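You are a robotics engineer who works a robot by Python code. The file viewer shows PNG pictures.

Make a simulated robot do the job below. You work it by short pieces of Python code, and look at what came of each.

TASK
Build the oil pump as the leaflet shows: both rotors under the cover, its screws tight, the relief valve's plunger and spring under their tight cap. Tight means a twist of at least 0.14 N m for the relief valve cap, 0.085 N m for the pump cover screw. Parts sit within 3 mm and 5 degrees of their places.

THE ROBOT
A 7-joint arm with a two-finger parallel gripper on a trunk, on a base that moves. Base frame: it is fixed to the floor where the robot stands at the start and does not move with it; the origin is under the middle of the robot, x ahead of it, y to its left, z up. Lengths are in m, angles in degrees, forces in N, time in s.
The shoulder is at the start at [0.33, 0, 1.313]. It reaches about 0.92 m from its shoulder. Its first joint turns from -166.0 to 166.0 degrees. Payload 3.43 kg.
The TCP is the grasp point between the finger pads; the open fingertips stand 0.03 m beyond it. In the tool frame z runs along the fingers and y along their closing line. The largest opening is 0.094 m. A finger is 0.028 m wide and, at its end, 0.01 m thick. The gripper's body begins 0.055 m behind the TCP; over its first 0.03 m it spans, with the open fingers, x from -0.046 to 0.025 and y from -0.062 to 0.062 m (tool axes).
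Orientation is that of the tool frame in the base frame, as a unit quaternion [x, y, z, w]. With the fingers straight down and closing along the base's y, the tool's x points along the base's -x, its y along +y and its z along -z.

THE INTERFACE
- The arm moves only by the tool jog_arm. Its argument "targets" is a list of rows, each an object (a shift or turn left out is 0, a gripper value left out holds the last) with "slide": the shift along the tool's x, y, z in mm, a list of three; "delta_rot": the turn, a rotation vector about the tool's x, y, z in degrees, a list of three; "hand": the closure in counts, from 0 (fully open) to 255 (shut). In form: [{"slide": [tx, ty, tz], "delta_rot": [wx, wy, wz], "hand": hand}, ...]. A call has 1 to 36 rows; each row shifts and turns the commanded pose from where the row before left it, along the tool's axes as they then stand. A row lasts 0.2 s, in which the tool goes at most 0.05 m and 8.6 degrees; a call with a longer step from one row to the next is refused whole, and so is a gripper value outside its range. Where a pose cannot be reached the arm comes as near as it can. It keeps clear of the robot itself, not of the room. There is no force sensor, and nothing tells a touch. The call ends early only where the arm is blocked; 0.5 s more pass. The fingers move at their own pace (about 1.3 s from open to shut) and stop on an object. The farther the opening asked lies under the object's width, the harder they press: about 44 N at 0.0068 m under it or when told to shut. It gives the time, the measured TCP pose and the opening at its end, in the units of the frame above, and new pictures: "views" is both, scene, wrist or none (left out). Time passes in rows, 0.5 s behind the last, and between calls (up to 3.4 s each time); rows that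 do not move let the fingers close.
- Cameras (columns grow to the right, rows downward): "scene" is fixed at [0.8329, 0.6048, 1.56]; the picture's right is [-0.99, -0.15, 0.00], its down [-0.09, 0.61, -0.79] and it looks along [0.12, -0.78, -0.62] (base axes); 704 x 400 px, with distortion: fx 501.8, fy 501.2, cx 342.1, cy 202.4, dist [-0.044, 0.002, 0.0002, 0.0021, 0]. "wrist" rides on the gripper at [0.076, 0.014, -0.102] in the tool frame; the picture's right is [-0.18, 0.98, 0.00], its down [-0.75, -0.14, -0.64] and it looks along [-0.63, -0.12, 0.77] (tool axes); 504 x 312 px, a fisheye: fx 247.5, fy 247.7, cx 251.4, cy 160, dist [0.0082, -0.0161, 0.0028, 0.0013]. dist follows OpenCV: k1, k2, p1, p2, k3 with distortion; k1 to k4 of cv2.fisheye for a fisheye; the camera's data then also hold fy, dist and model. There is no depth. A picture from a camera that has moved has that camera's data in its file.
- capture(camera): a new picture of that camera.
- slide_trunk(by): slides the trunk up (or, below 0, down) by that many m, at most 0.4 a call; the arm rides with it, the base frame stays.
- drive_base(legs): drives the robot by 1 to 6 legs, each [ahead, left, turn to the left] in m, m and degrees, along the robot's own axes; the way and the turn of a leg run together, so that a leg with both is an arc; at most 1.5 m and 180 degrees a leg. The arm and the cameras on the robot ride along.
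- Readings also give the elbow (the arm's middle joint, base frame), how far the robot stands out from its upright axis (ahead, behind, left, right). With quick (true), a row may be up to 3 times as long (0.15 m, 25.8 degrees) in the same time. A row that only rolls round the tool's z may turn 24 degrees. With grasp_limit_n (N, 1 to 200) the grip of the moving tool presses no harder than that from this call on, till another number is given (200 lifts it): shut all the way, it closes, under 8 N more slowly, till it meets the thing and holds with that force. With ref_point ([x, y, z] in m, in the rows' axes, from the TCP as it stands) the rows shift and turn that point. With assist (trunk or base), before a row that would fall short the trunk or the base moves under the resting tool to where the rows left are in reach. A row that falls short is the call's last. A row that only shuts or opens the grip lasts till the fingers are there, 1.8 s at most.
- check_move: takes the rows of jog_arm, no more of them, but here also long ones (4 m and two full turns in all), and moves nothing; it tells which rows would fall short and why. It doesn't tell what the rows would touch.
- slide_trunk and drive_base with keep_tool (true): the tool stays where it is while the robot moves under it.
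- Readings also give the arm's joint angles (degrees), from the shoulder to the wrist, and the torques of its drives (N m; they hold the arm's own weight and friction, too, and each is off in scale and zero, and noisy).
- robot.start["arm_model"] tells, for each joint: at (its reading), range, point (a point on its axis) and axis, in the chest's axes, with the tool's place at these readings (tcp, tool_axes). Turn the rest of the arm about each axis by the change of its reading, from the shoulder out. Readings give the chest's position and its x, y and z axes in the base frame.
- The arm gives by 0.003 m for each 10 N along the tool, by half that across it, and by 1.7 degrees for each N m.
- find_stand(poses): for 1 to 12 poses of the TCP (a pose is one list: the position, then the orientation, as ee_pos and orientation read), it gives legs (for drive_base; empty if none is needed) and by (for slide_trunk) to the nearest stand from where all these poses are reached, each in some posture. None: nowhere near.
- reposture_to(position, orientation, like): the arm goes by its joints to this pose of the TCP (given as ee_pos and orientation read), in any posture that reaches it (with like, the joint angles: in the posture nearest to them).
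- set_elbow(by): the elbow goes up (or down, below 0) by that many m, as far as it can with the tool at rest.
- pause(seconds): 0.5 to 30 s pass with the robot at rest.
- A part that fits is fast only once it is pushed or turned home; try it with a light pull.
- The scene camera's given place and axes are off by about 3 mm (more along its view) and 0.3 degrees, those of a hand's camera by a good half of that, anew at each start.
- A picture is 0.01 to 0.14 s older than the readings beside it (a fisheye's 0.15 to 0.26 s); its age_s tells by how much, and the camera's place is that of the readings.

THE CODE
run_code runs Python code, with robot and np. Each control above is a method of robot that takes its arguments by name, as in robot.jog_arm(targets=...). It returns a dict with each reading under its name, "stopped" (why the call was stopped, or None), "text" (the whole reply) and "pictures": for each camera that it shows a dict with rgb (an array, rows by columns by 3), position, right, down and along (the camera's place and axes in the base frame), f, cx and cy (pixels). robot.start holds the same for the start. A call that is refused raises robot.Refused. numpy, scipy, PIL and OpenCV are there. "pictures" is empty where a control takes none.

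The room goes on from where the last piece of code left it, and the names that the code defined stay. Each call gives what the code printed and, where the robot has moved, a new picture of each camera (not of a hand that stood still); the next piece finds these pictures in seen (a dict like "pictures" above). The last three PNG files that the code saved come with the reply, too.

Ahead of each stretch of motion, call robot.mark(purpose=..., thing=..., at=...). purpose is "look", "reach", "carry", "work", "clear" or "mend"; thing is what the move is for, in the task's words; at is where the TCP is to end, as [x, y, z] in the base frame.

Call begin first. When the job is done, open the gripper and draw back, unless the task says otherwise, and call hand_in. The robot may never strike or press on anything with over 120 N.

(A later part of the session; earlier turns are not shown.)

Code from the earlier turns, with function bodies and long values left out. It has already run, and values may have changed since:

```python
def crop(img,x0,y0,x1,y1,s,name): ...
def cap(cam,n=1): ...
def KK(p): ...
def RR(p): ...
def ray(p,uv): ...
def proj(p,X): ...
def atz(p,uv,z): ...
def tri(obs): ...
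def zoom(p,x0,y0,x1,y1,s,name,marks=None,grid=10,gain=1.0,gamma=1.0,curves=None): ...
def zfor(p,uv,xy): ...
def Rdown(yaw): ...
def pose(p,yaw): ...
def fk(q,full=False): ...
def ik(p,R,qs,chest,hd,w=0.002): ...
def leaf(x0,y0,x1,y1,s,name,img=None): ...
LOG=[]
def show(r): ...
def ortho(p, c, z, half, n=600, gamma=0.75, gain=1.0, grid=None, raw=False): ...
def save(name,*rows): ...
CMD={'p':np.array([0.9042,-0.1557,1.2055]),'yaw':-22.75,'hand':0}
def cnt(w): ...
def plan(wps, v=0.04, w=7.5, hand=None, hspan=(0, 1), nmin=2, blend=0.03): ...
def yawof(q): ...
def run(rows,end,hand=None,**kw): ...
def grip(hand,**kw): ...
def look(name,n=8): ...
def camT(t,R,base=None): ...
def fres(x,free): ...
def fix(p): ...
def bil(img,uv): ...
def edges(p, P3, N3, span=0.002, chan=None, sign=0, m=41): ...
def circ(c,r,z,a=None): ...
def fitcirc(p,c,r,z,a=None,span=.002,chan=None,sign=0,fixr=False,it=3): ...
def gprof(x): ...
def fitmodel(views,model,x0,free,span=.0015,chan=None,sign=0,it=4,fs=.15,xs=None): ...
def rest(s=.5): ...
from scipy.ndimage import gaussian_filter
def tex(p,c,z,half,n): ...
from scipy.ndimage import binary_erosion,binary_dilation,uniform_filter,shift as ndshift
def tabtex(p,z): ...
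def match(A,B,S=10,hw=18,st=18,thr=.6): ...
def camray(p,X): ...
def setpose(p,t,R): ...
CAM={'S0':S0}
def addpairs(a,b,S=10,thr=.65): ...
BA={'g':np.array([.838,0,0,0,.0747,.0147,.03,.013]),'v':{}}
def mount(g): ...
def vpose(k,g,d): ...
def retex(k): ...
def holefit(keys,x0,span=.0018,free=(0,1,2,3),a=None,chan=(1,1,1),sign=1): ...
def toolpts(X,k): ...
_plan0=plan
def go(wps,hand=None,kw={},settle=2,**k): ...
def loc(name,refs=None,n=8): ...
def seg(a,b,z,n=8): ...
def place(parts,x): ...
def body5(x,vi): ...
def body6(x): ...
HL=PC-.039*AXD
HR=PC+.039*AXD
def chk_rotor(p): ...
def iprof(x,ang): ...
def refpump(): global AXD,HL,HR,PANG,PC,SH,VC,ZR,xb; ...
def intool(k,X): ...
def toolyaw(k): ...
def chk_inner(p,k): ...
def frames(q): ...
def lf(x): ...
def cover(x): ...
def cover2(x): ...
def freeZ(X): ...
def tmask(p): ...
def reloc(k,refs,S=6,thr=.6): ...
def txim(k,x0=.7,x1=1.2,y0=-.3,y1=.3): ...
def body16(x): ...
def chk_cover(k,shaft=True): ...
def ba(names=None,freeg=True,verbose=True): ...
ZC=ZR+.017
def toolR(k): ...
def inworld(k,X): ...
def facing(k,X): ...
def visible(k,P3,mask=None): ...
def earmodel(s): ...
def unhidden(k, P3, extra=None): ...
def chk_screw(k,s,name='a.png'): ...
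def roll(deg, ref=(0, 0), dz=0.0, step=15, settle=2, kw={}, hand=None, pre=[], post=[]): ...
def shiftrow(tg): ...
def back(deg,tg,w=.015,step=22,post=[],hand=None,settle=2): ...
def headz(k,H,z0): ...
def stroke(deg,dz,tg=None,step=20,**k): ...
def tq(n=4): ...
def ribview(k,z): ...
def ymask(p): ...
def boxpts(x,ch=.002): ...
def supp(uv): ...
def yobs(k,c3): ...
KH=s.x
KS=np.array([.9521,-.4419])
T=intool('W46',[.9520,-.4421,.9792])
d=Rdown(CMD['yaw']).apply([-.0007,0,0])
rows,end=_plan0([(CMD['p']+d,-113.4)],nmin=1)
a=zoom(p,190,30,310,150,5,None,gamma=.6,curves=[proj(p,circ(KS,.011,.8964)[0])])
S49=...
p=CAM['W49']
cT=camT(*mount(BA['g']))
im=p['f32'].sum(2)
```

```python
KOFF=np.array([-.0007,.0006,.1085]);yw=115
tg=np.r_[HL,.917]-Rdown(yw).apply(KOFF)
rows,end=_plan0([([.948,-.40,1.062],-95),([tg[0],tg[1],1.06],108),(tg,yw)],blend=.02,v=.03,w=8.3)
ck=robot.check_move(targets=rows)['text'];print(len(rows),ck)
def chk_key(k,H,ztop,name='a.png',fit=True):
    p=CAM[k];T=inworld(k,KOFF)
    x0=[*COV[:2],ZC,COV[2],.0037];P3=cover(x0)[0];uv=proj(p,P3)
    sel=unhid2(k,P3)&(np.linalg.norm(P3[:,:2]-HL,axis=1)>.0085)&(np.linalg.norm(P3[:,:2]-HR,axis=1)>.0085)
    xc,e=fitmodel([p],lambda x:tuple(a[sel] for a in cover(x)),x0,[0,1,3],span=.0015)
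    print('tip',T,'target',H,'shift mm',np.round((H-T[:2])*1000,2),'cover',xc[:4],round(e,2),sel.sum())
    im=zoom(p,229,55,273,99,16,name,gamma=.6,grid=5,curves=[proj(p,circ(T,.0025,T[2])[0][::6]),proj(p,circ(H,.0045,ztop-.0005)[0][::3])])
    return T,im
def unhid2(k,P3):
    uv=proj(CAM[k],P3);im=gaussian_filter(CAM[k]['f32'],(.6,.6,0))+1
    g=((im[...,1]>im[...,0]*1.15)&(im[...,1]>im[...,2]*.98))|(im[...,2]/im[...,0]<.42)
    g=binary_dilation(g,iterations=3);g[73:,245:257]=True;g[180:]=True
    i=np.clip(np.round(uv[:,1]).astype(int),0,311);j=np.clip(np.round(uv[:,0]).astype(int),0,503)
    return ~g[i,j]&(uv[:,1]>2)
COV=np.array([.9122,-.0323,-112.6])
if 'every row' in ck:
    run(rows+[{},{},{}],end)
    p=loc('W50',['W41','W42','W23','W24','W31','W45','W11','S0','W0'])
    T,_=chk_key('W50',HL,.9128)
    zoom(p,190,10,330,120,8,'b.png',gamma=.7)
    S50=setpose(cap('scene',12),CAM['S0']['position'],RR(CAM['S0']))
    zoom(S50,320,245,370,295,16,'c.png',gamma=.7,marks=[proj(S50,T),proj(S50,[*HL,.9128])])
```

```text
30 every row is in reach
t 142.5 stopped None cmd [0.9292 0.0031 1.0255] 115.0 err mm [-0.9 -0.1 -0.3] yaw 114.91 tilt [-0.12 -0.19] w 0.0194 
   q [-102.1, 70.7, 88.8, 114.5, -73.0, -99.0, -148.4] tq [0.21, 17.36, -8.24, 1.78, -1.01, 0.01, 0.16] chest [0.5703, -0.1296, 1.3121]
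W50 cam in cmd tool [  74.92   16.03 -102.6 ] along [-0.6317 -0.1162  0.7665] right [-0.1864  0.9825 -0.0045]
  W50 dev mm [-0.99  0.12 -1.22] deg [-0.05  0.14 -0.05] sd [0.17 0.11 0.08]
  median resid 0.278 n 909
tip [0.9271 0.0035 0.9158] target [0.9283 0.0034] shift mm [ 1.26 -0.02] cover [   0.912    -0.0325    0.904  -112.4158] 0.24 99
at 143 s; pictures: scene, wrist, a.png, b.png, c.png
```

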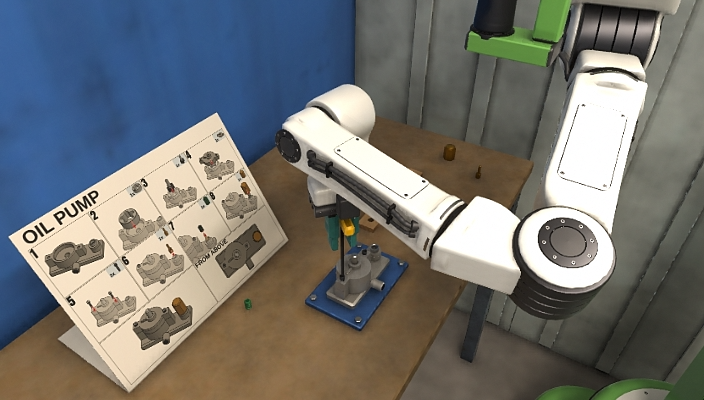

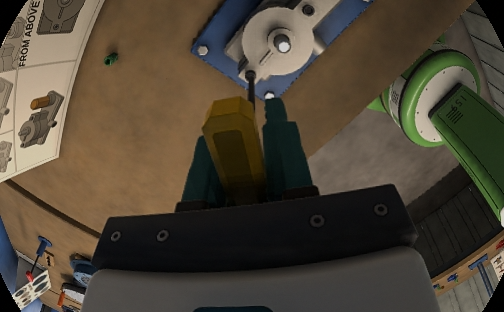

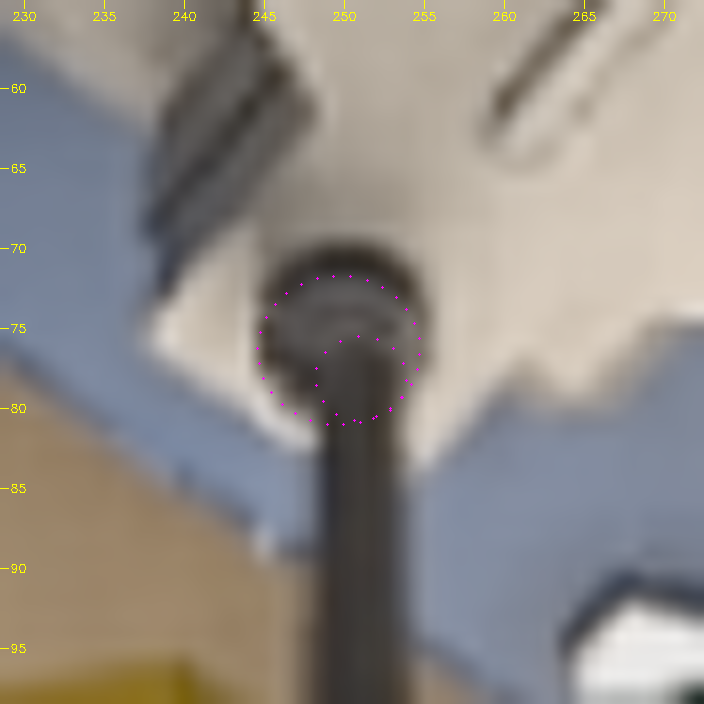

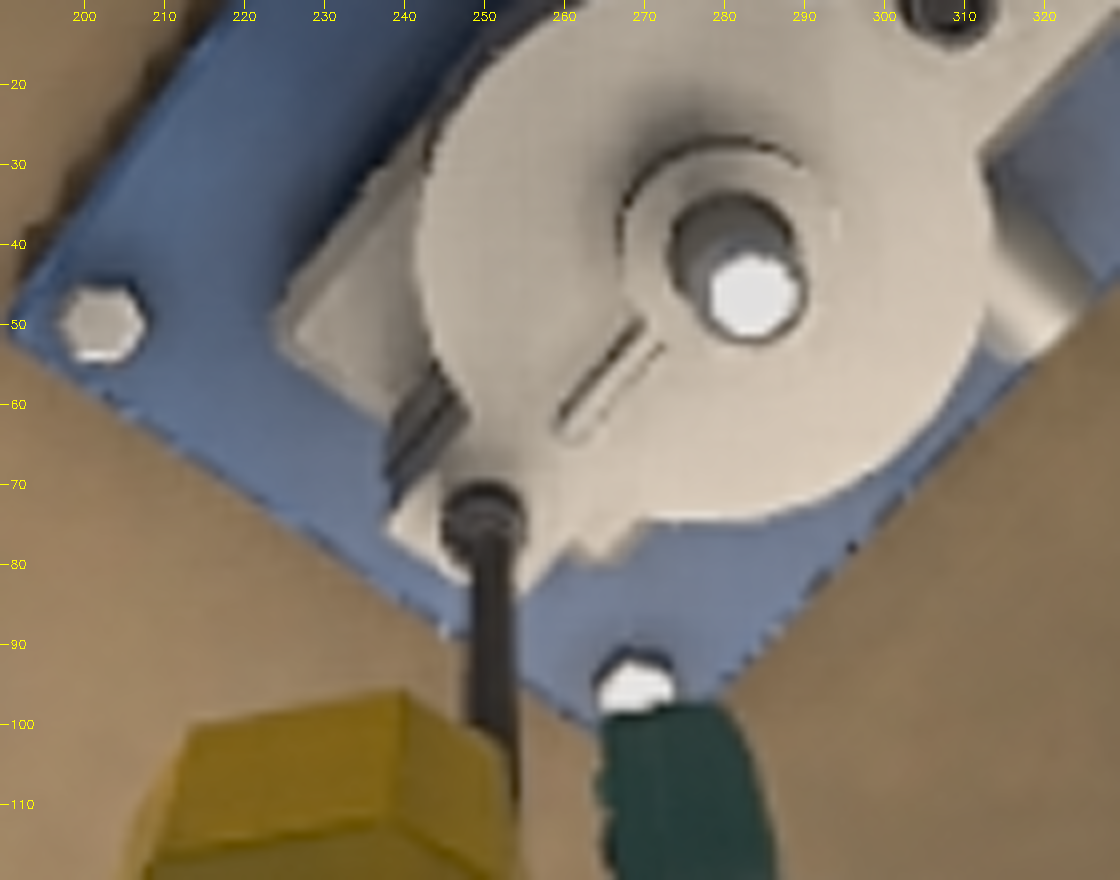

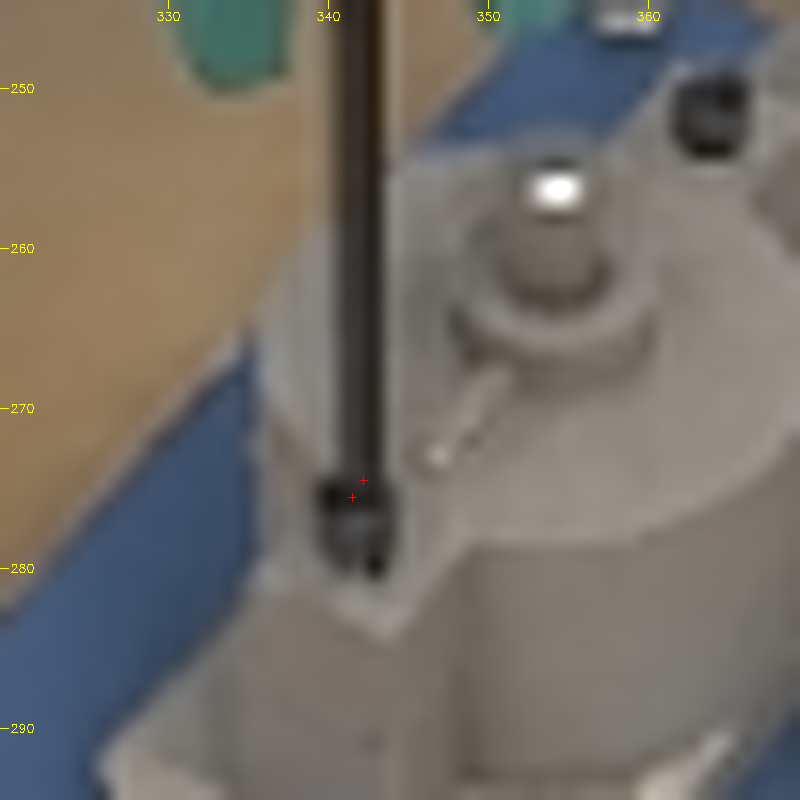

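```python
go([(CMD['p']+[.0007,0,-.0018],115)],v=.003)
p=loc('W51',['W50','W41','W42','W23','W45','W11','S0'])
T,_=chk_key('W51',HL,.9128)
```

```text
t 143.6 stopped None cmd [0.9299 0.0031 1.0237] 115.0 err mm [-1.   1.1  0.9] yaw 114.91 tilt [-0.12 -0.19] w 0.0194 
   q [-102.0, 70.6, 88.9, 114.2, -72.8, -98.9, -148.2] tq [0.03, 16.76, -7.89, 1.81, -0.96, 0.04, 0.07] chest [0.5703, -0.1296, 1.3121]
W51 cam in cmd tool [  74.53   13.31 -102.6 ] along [-0.6304 -0.1164  0.7676] right [-0.1864  0.9825 -0.004 ]
  W51 dev mm [-0.48  0.24 -0.88] deg [-0.05  0.16 -0.14] sd [0.12 0.08 0.07]
  median resid 0.218 n 989
tip [0.9282 0.0036 0.9143] target [0.9283 0.0034] shift mm [ 0.09 -0.15] cover [   0.912    -0.0324    0.904  -112.5865] 0.24 99
at 144 s; pictures: scene, wrist, a.png
```

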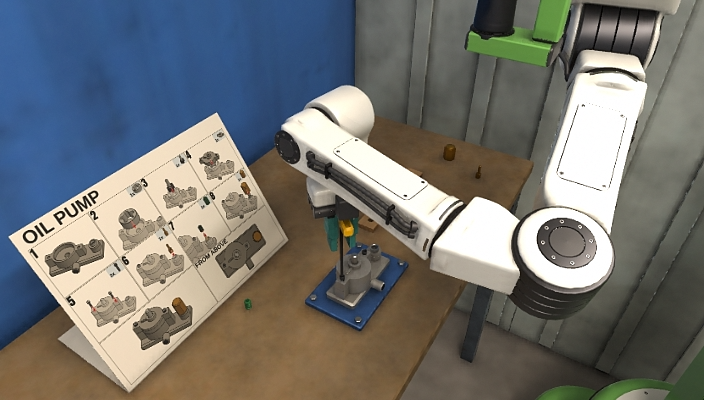

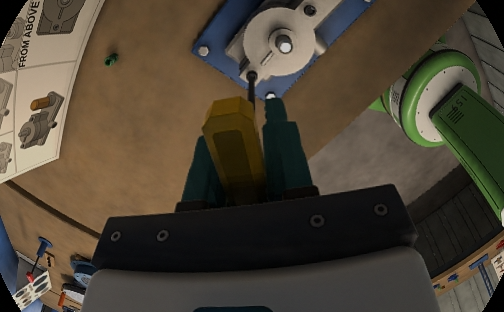

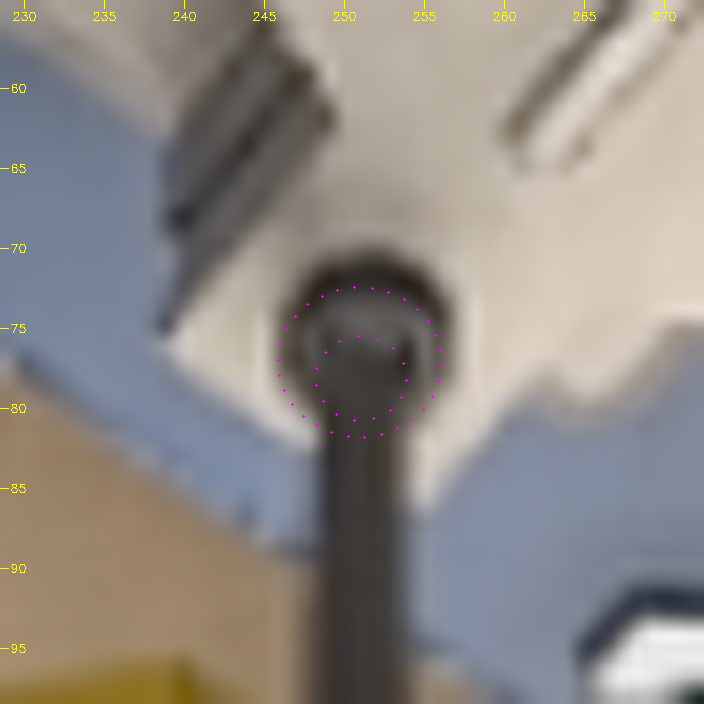

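```python
robot.mark(purpose='work',thing='pump cover screw',at=list(map(float,CMD['p']-[0,0,.0045])))
go([(CMD['p']+[0,0,-.0045],115)],v=.002)
p=loc('W52',['W50','W51','W41','W42','W23','W11','S0'])
T,_=chk_key('W52',HL,.9128)
```

```text
t 144.9 stopped None cmd [0.9299 0.0031 1.0192] 115.0 err mm [-1.7  0.3  3.2] yaw 114.91 tilt [-0.28 -0.23] w 0.0194 
   q [-102.1, 70.3, 89.1, 114.0, -72.6, -98.8, -148.0] tq [0.18, 15.83, -6.22, 1.03, -0.36, 0.16, 0.09] chest [0.5702, -0.1297, 1.3122]
W52 cam in cmd tool [  74.49   13.4  -105.5 ] along [-0.6282 -0.117   0.7692] right [-0.1887  0.9821 -0.0048]
  W52 dev mm [-0.61  0.17  1.44] deg [-0.12  0.29 -0.17] sd [0.1  0.07 0.07]
  median resid 0.199 n 1099
tip [0.9279 0.0034 0.9121] target [0.9283 0.0034] shift mm [0.46 0.06] cover [   0.912    -0.0323    0.904  -112.4232] 0.23 99
at 145 s; pictures: scene, wrist, a.png
```

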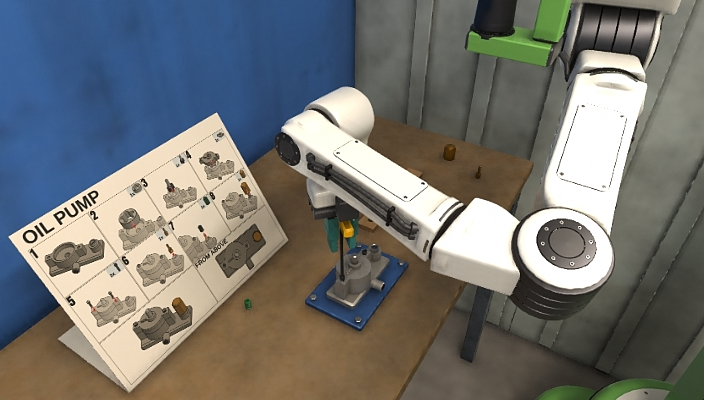

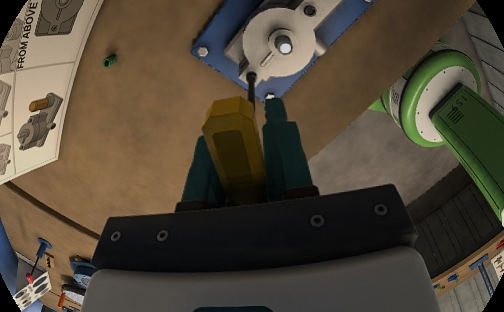

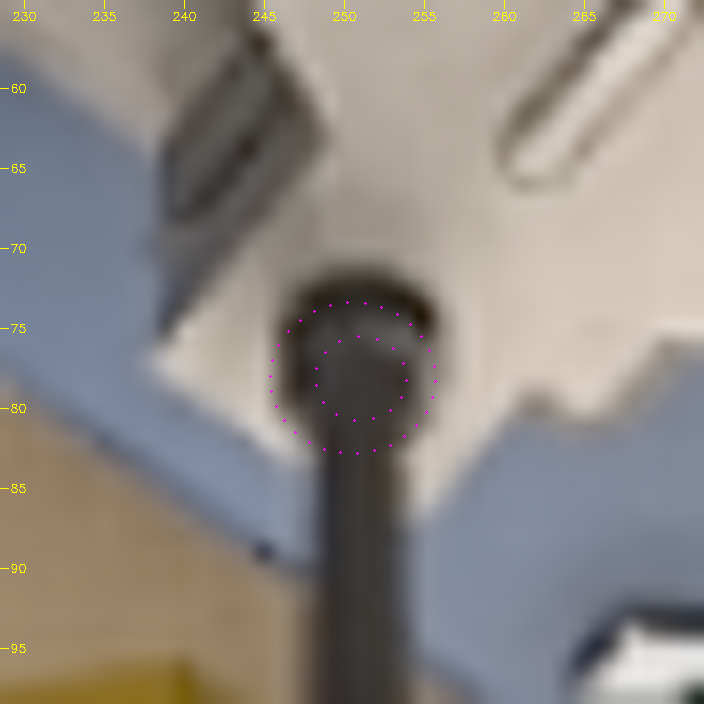

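```python
roll(60,KOFF[:2],step=10)
p=loc('W53',['W50','W16','W17','W18','W23','W11','S0','W0'])
T,_=chk_key('W53',HL,.9126)
```

```text
t 146.8 stopped None cmd [0.9291 0.0025 1.0192] 55.0 err mm [-0.6  1.6  2.3] yaw 55.03 tilt [-0.35 -0.31] w 0.0194 
   q [-101.6, 76.2, 93.6, 113.8, -76.3, -92.5, -90.1] tq [0.09, 16.0, -6.7, 0.63, -0.21, 0.39, 0.12] chest [0.5701, -0.1297, 1.3126]
W53 cam in cmd tool [  74.5    14.63 -105.8 ] along [-0.6258 -0.1157  0.7713] right [-0.1833  0.9831 -0.0013]
  W53 dev mm [-0.89  0.26  1.37] deg [-0.17  0.18  0.55] sd [0.39 0.27 0.13]
  median resid 0.335 n 289
tip [0.9278 0.0034 0.9121] target [0.9283 0.0034] shift mm [0.53 0.07] cover [   0.9117   -0.0322    0.904  -112.3883] 0.18 81
at 147 s; pictures: scene, wrist, a.png
```

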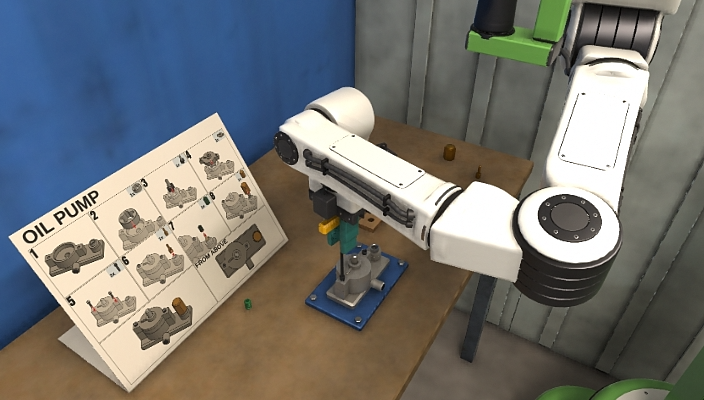

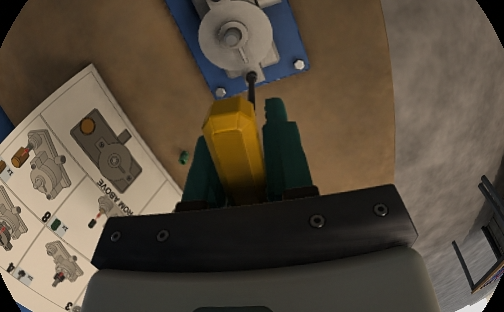

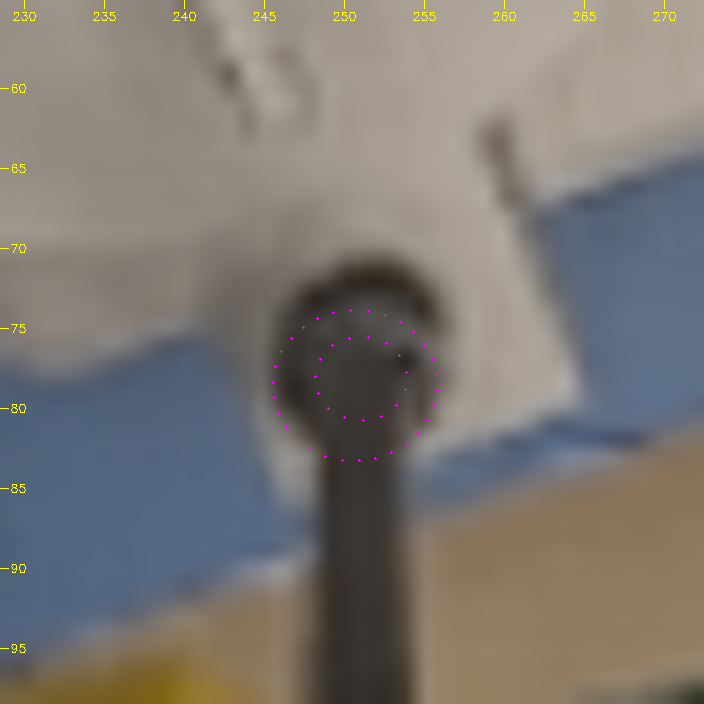

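```python
roll(80,KOFF[:2],step=14)
p=loc('W54',['W50','W5b','W6','W11','W12','W29','S0','W0'])
T,a=chk_key('W54',HL,.9124)
S54=setpose(cap('scene',12),CAM['S0']['position'],RR(CAM['S0']))
zoom(S54,325,255,360,290,20,'c.png',gamma=.7,marks=[proj(S54,T),proj(S54,[*HL,.9124])])
```

```text
t 148.7 stopped None cmd [0.9281 0.0032 1.0192] -25.0 err mm [-2.3 -0.   1.9] yaw -24.71 tilt [-0.14 -0.09] w 0.0194 
   q [-100.9, 82.7, 98.5, 114.0, -80.0, -85.4, -12.0] tq [-0.03, 16.74, -6.28, 0.51, -0.48, 0.16, 0.1] chest [0.5702, -0.1297, 1.3121]
W54 cam in cmd tool [  75.95   16.33 -105.1 ] along [-0.6288 -0.118   0.7686] right [-0.1804  0.9836  0.0035]
  W54 dev mm [-0.14  0.34  1.2 ] deg [-0.19  0.25  0.62] sd [0.1  0.11 0.06]
  median resid 0.187 n 982
tip [0.9284 0.0034 0.9119] target [0.9283 0.0034] shift mm [-0.08  0.01] cover [   0.9125   -0.0323    0.904  -112.4603] 0.16 91
at 149 s; pictures: scene, wrist, a.png, c.png
```

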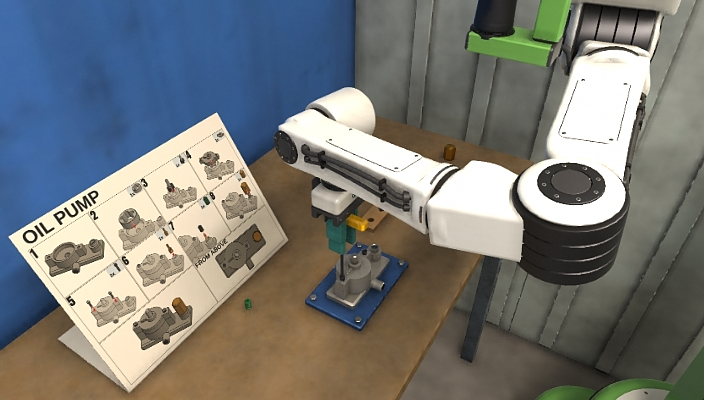

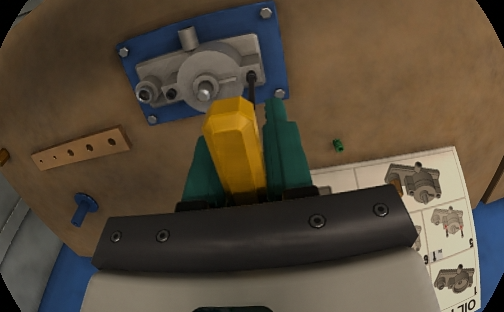

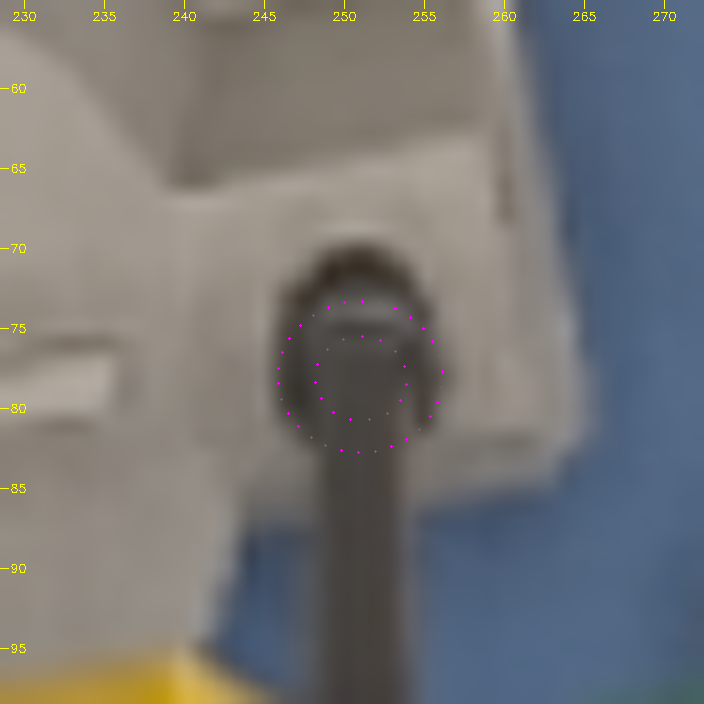

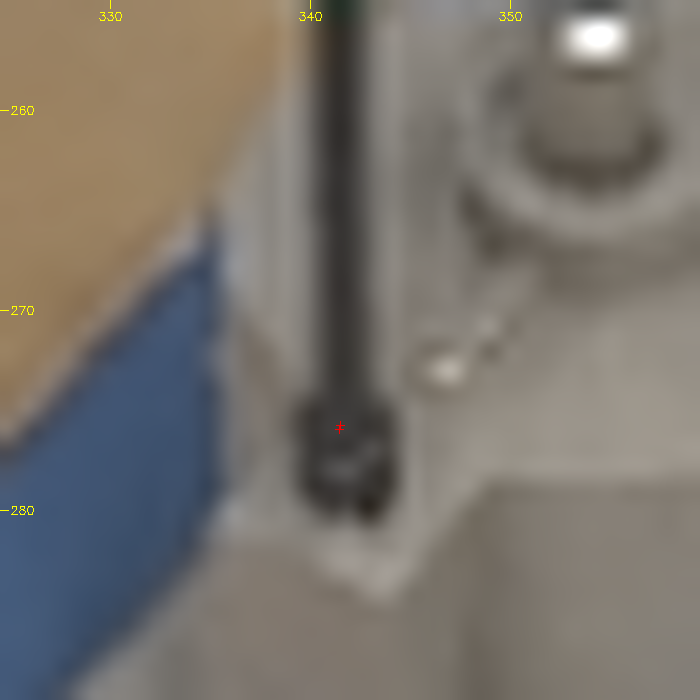

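```python
roll(172,KOFF[:2],dz=-.0005,step=16)
p=loc('W55',['W50','W52','W44','W45','W30','W32','W11','S0'])
T,a=chk_key('W55',HL,.9120)
```

```text
t 151.6 stopped None cmd [0.9299 0.0038 1.0187] -197.0 err mm [-0.6 -0.1 -0.4] yaw 162.86 tilt [-0.15 -0.21] w 0.0194 
   q [-98.6, 91.5, 105.5, 113.5, -85.4, -75.3, 159.2] tq [0.32, 17.84, -8.2, -0.95, -0.74, 0.08, 0.08] chest [0.5708, -0.1294, 1.3114]
W55 cam in cmd tool [  75.49   13.54 -103.3 ] along [-0.6318 -0.1173  0.7662] right [-0.1867  0.9824 -0.0036]
  W55 dev mm [-0.79  0.08 -0.38] deg [-0.2   0.17  0.55] sd [0.13 0.09 0.06]
  median resid 0.27 n 835
tip [0.9279 0.0031 0.9098] target [0.9283 0.0034] shift mm [0.41 0.31] cover [   0.9119   -0.0324    0.904  -112.4829] 0.27 99
at 152 s; pictures: scene, wrist, a.png
```

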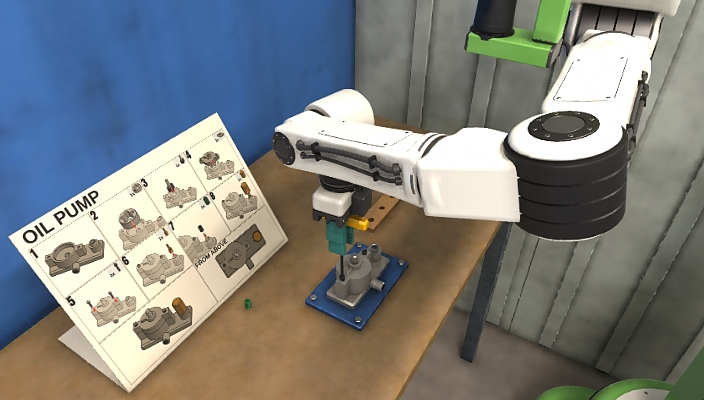

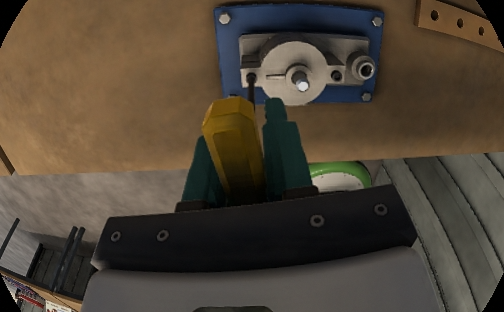

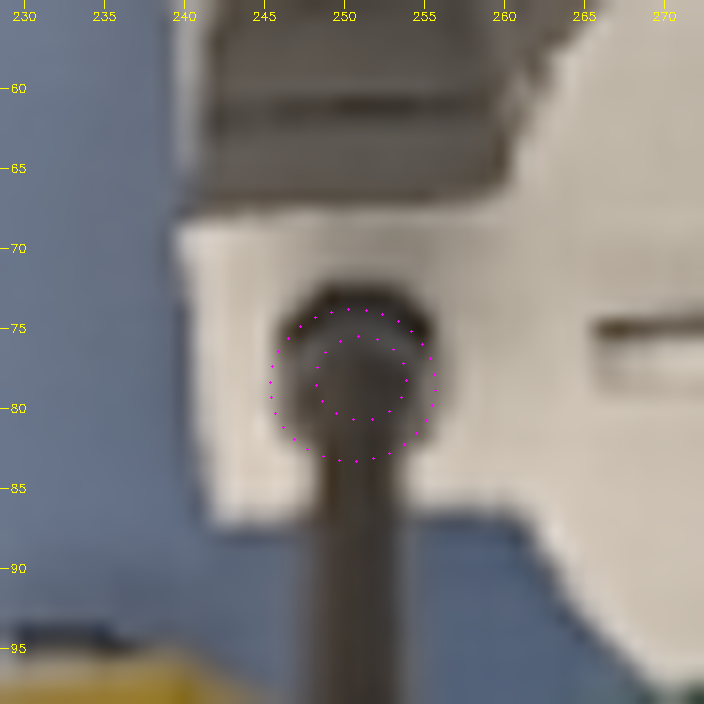

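```python
def kback(deg,lift,dxy=(0,0)):
    tg=CMD['p']+[0,0,lift];h=dict(shiftrow(CMD['p']+[0,0,lift/2]));pre=[h,dict(h)];CMD['p']=tg
    post=[]
    return roll(-deg,KOFF[:2],step=22,pre=pre,settle=3)
kback(303,.005)
p=loc('W56',['W50','W51','W52','W41','W23','W11','S0'])
T,a=chk_key('W56',HL,.9121)
```

```text
t 155.7 stopped None cmd [0.9298 0.0029 1.0237] 106.0 err mm [-0.1  0.6  0.8] yaw 106.1 tilt [ 0.02 -0.16] w 0.0194 
   q [-101.9, 73.9, 91.6, 114.1, -74.6, -95.0, -140.6] tq [0.49, 17.13, -8.09, 1.77, -0.96, 0.06, 0.13] chest [0.5718, -0.1286, 1.3137]
W56 cam in cmd tool [  75.22   14.28 -102.8 ] along [-0.6298 -0.1184  0.7677] right [-0.1826  0.9832  0.0019]
  W56 dev mm [ 0.09  0.28 -0.39] deg [ 0.07 -0.01  0.21] sd [0.14 0.1  0.08]
  median resid 0.212 n 901
tip [0.9291 0.0039 0.9148] target [0.9283 0.0034] shift mm [-0.8  -0.41] cover [   0.9122   -0.0322    0.904  -112.5365] 0.2 90
at 156 s; pictures: scene, wrist, a.png
```

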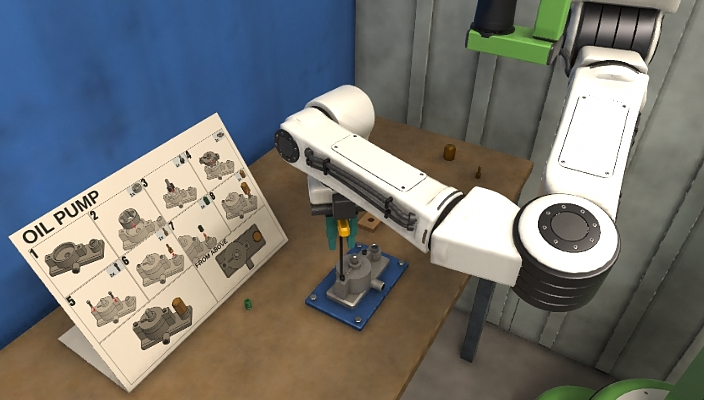

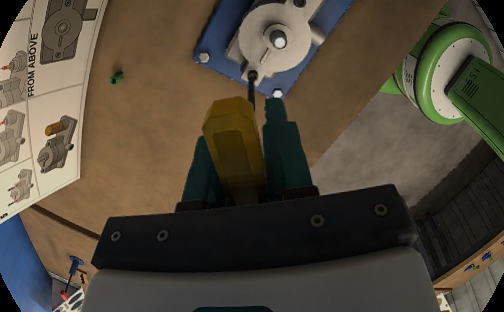

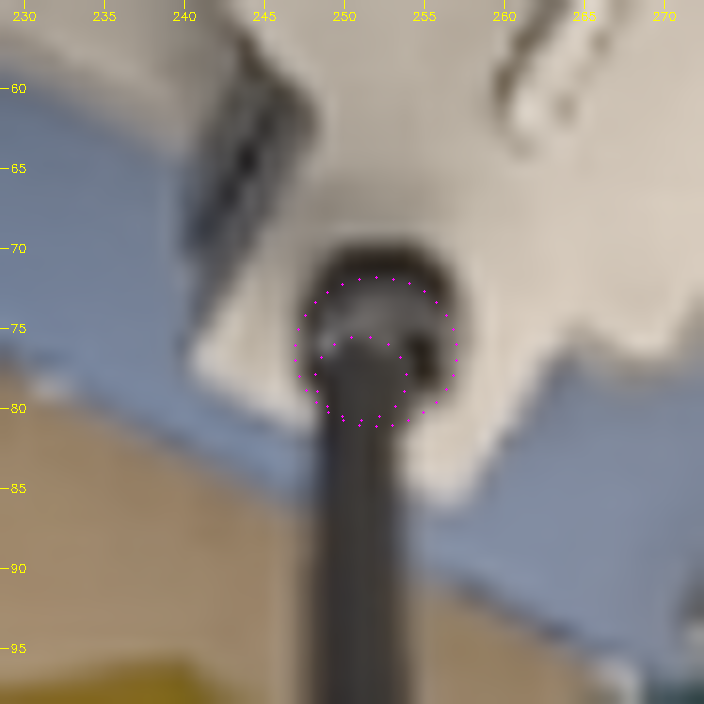

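```python
HLs=np.array([.9281,.0033])
def kin(H,T,ztip,gain=.65):
    d=(H-T[:2]);a=CMD['p']+np.r_[d*gain,-.001]
    return go([(a,CMD['yaw']),([a[0],a[1],CMD['p'][2]+ztip-T[2]],CMD['yaw'])],v=.003,blend=.0005)
kin(HLs,T,.9088)
p=loc('W57',['W56','W50','W51','W52','W41','W11','S0'])
T,a=chk_key('W57',HLs,.9121)
```

```text
t 157.0 stopped None cmd [0.9291 0.0026 1.0177] 106.0 err mm [-1.2  1.5  0.3] yaw 106.01 tilt [ 0.02 -0.16] w 0.0194 
   q [-102.1, 73.4, 92.2, 114.1, -74.0, -94.7, -140.4] tq [0.22, 17.16, -7.89, 1.56, -0.87, 0.17, 0.01] chest [0.5717, -0.1285, 1.3137]
W57 cam in cmd tool [  74.51   15.05 -102.91] along [-0.6302 -0.1186  0.7673] right [-0.1845  0.9828  0.0003]
  W57 dev mm [-0.25  0.29 -0.16] deg [0.05 0.04 0.02] sd [0.12 0.09 0.07]
  median resid 0.21 n 1063
tip [0.928  0.0035 0.909 ] target [0.9281 0.0033] shift mm [ 0.07 -0.16] cover [   0.9121   -0.0324    0.904  -112.5433] 0.2 93
at 157 s; pictures: scene, wrist, a.png
```

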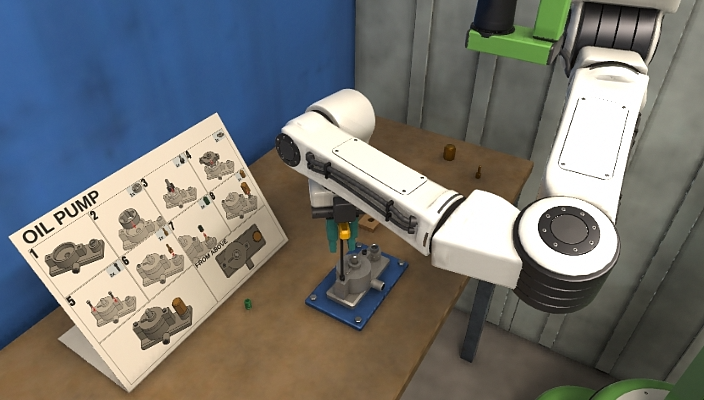

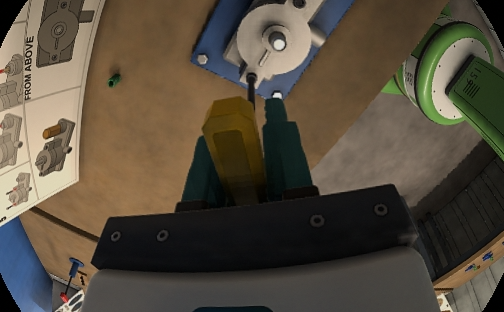

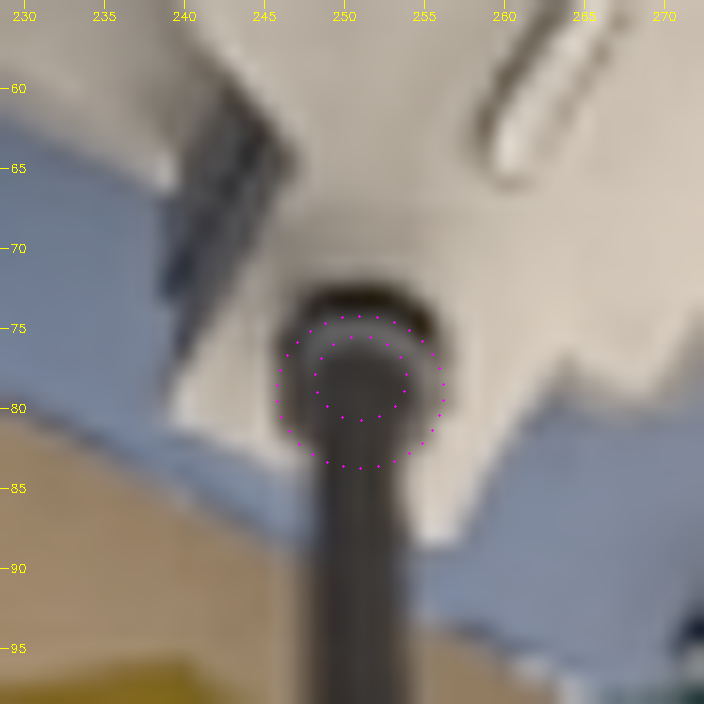

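```python
roll(303,KOFF[:2],dz=-.0014,step=20)
p=loc('W58',['W55','W44','W45','W50','W11','S0'])
T,a=chk_key('W58',HLs,.9113,None)
kback(303,.0058)
p=loc('W59',['W56','W57','W50','W51','W41','W11','S0'])
T,b=chk_key('W59',HLs,.9113,None)
save('a.png',[a,b])
```

```text
t 160.9 stopped None cmd [0.9292 0.0035 1.0163] -197.0 err mm [-0.3  1.4  1.6] yaw 162.75 tilt [-0.02 -0.11] w 0.0194 
   q [-98.3, 92.1, 106.5, 113.6, -85.2, -74.0, 158.9] tq [0.02, 16.93, -6.93, -0.32, -0.48, 0.23, 0.14] chest [0.5705, -0.1292, 1.3135]
W58 cam in cmd tool [  74.71   14.54 -104.61] along [-0.6293 -0.1216  0.7675] right [-0.1892  0.982   0.0007]
  W58 dev mm [-0.71  0.02  0.58] deg [ 0.08 -0.14  0.65] sd [0.13 0.09 0.06]
  median resid 0.243 n 738
tip [0.9279 0.0032 0.9084] target [0.9281 0.0033] shift mm [0.18 0.06] cover [   0.912    -0.0324    0.904  -112.6167] 0.21 99
t 165.2 stopped None cmd [0.9291 0.0026 1.0221] 106.0 err mm [-2.7  1.2  0.1] yaw 105.85 tilt [-0.07 -0.09] w 0.0194 
   q [-101.7, 76.7, 93.8, 114.3, -76.3, -92.0, -141.2] tq [0.63, 17.09, -7.77, 1.11, -0.87, 0.12, 0.09] chest [0.5707, -0.1302, 1.3113]
W59 cam in cmd tool [  75.37   14.25 -102.31] along [-0.6302 -0.119   0.7672] right [-0.1853  0.9827  0.0002]
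  W59 dev mm [-0.75  0.55 -0.33] deg [ 0.08 -0.02 -0.16] sd [0.11 0.08 0.07]
  median resid 0.203 n 1084
tip [0.9276 0.0038 0.9133] target [0.9281 0.0033] shift mm [ 0.45 -0.49] cover [   0.9121   -0.0322    0.904  -112.4231] 0.28 91
at 165 s; pictures: scene, wrist, a.png
```

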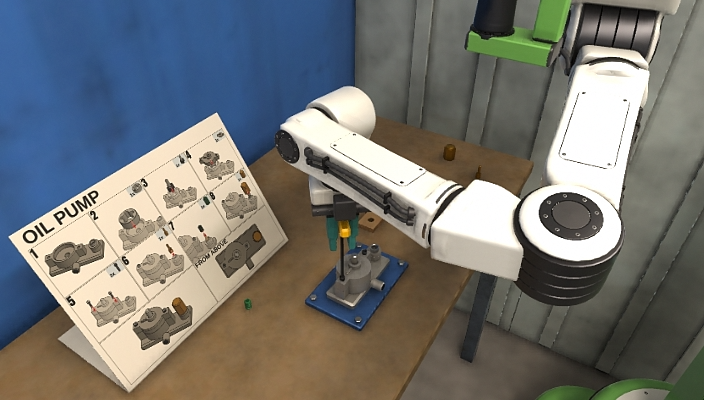

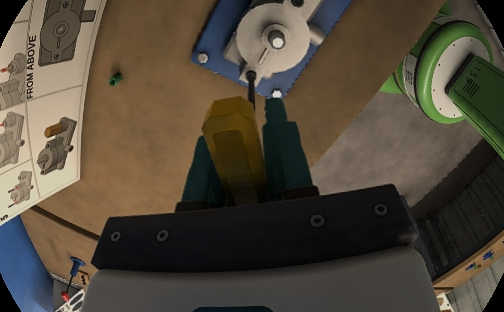

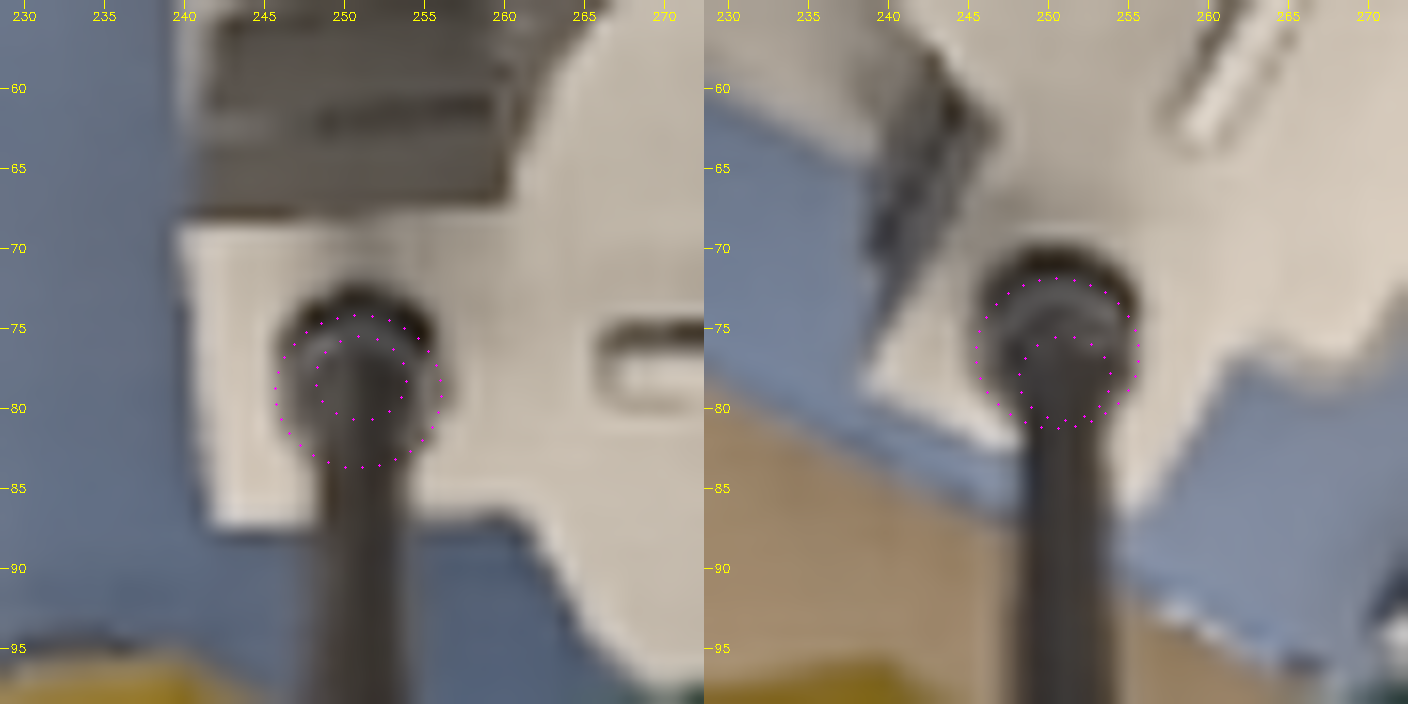

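```python
kin(HLs,T,.9081,.55)
p=loc('W60',['W56','W57','W59','W50','W41','W11','S0'])
T,a=chk_key('W60',HLs,.9113,None)
if T[2]<.9095:
    r=roll(303,KOFF[:2],dz=-.0011,step=20)
    p=loc('W61',['W55','W58','W45','W50','W11','S0'])
    T,b=chk_key('W61',HLs,.9105,None)
    save('a.png',[a,b])
else: save('a.png',a)
```

```text
t 166.5 stopped None cmd [0.9294 0.0023 1.0169] 106.0 err mm [-0.7  0.3  1. ] yaw 105.85 tilt [ 0. -0.] w 0.0194 
   q [-101.6, 76.3, 94.2, 114.1, -75.8, -91.8, -141.2] tq [0.18, 16.46, -8.25, 1.06, -0.97, 0.14, 0.08] chest [0.5706, -0.1302, 1.3113]
W60 cam in cmd tool [  74.96   14.71 -103.57] along [-0.6308 -0.1196  0.7667] right [-0.187   0.9823 -0.0006]
  W60 dev mm [-0.57  0.1  -0.24] deg [ 0.16  0.04 -0.21] sd [0.11 0.08 0.07]
  median resid 0.188 n 1070
tip [0.928  0.0032 0.9082] target [0.9281 0.0033] shift mm [0.14 0.07] cover [   0.9121   -0.0324    0.904  -112.5809] 0.23 93
t 170.4 stopped None cmd [0.9295 0.0032 1.0158] -197.0 err mm [-0.4  0.5  1.3] yaw 162.86 tilt [-0.1   0.13] w 0.0194 
   q [-97.9, 92.2, 107.1, 113.4, -85.0, -73.6, 158.6] tq [0.51, 17.61, -8.31, -0.87, -0.62, 0.19, 0.09] chest [0.57, -0.129, 1.3157]
W61 cam in cmd tool [  75.52   13.91 -103.37] along [-0.6322 -0.1194  0.7656] right [-0.1858  0.9827 -0.0001]
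  W61 dev mm [-0.57 -0.03  0.21] deg [0.19 0.12 0.57] sd [0.1  0.07 0.04]
  median resid 0.247 n 904
tip [0.9278 0.0031 0.9075] target [0.9281 0.0033] shift mm [0.29 0.17] cover [   0.9119   -0.0323    0.904  -112.5115] 0.22 99
at 170 s; pictures: scene, wrist, a.png
```

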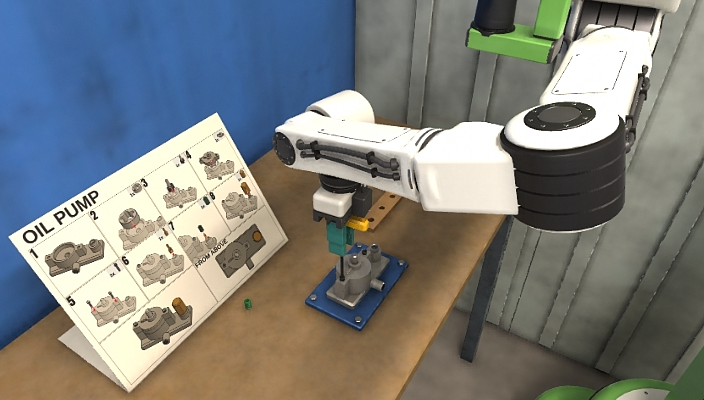

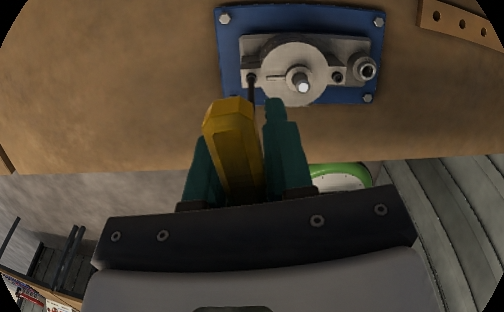

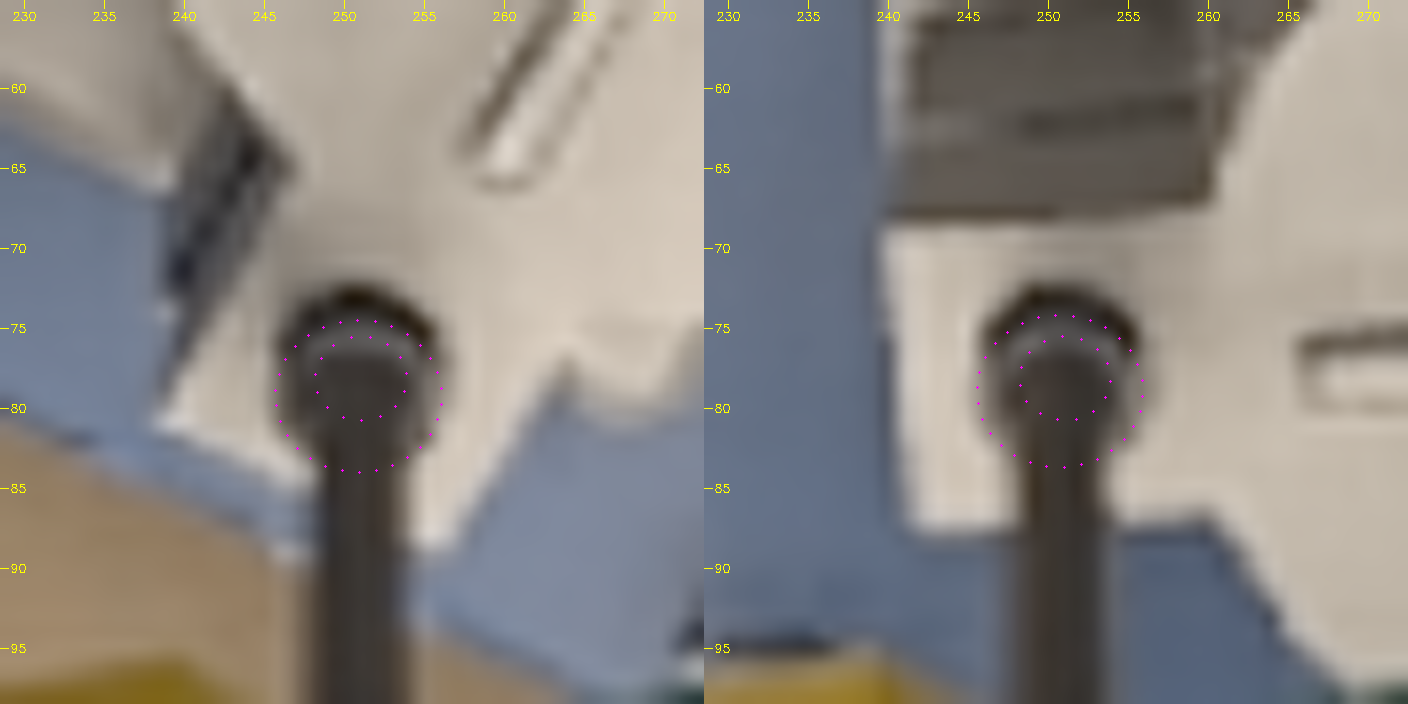

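```python
kback(303,.0058)
p=loc('W62',['W56','W59','W50','W51','W41','W11','S0'])
T,a=chk_key('W62',HLs,.9105,None)
kin(HLs,T,.9072,.55)
p=loc('W63',['W57','W60','W62','W50','W41','W11','S0'])
T,b=chk_key('W63',HLs,.9105,None)
save('a.png',[a,b])
def seek(total,step,dzper=-.001/360,thr=.13,kw={}):
    n=0;w0=None
    while n<total-1e-6:
        s=min(step,total-n);r=roll(s,KOFF[:2],dz=dzper*s,step=20,settle=0,kw=kw);n+=s
        if w0 is None: w0=r['grip_width']
        if r['joint torques'][6]-.07>thr or r['grip_width']-w0>.0004 or r['stopped']: break
    print('turned',n);return r
if T[2]<.9085:
    r=seek(303,101,kw={'grasp_limit_n':16})
```

```text
t 174.5 stopped None cmd [0.9294 0.0023 1.0216] 106.0 err mm [0.  0.5 0.4] yaw 105.85 tilt [0.16 0.02] w 0.0194 
   q [-101.4, 79.0, 96.1, 114.1, -77.3, -88.8, -141.8] tq [0.58, 16.96, -8.1, 0.91, -0.88, 0.04, 0.1] chest [0.5701, -0.1289, 1.3154]
W62 cam in cmd tool [  73.75   15.3  -102.97] along [-0.6298 -0.1246  0.7666] right [-0.1887  0.982   0.0047]
  W62 dev mm [-0.16  0.44 -0.7 ] deg [ 0.11 -0.21 -0.31] sd [0.13 0.09 0.07]
  median resid 0.188 n 862
tip [0.9288 0.0035 0.9124] target [0.9281 0.0033] shift mm [-0.75 -0.17] cover [   0.9121   -0.0323    0.904  -112.5156] 0.16 90
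t 175.8 stopped None cmd [0.929  0.0022 1.0164] 106.0 err mm [-0.4  0.7  0.7] yaw 105.69 tilt [0.07 0.09] w 0.0194 
   q [-101.4, 78.5, 96.5, 114.0, -76.7, -88.7, -141.8] tq [0.51, 16.78, -8.02, 1.08, -0.87, 0.21, 0.08] chest [0.57, -0.1289, 1.3155]
W63 cam in cmd tool [  74.9    16.03 -104.3 ] along [-0.6317 -0.1225  0.7655] right [-0.1892  0.9819  0.001 ]
  W63 dev mm [-0.35  0.1  -0.53] deg [ 0.25 -0.11 -0.28] sd [0.11 0.08 0.06]
  median resid 0.171 n 979
tip [0.928  0.0033 0.9074] target [0.9281 0.0033] shift mm [0.05 0.  ] cover [   0.9122   -0.0324    0.904  -112.6692] 0.24 93
t 177.6 stopped None cmd [0.9276 0.0021 1.0161] 5.0 err mm [-0.9  0.6  1.2] yaw 4.7 tilt [-0.12  0.11] w 0.0199 
   q [-100.0, 85.8, 101.5, 114.0, -81.4, -81.4, -42.4] tq [0.68, 17.77, -8.17, 0.31, -0.96, 0.1, 0.08] chest [0.5715, -0.1292, 1.3124]
t 179.5 stopped None cmd [0.9277 0.0035 1.0158] -96.0 err mm [-0.8 -0.5  1.4] yaw -96.16 tilt [-0.16  0.01] w 0.0199 
   q [-98.7, 90.9, 105.6, 113.9, -84.4, -75.5, 57.8] tq [0.65, 17.51, -8.92, 0.72, -1.47, 0.04, 0.08] chest [0.5716, -0.1291, 1.3127]
t 181.4 stopped None cmd [0.929  0.0031 1.0156] -197.0 err mm [0.2 0.3 0.8] yaw 163.56 tilt [-0.11  0.02] w 0.0201 
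   q [-97.5, 92.4, 108.4, 113.1, -85.0, -72.4, 157.8] tq [0.73, 17.28, -7.79, 0.13, -0.78, 0.23, 0.55] chest [0.5698, -0.1289, 1.3216]
turned 303
at 181 s; pictures: scene, wrist, a.png
```

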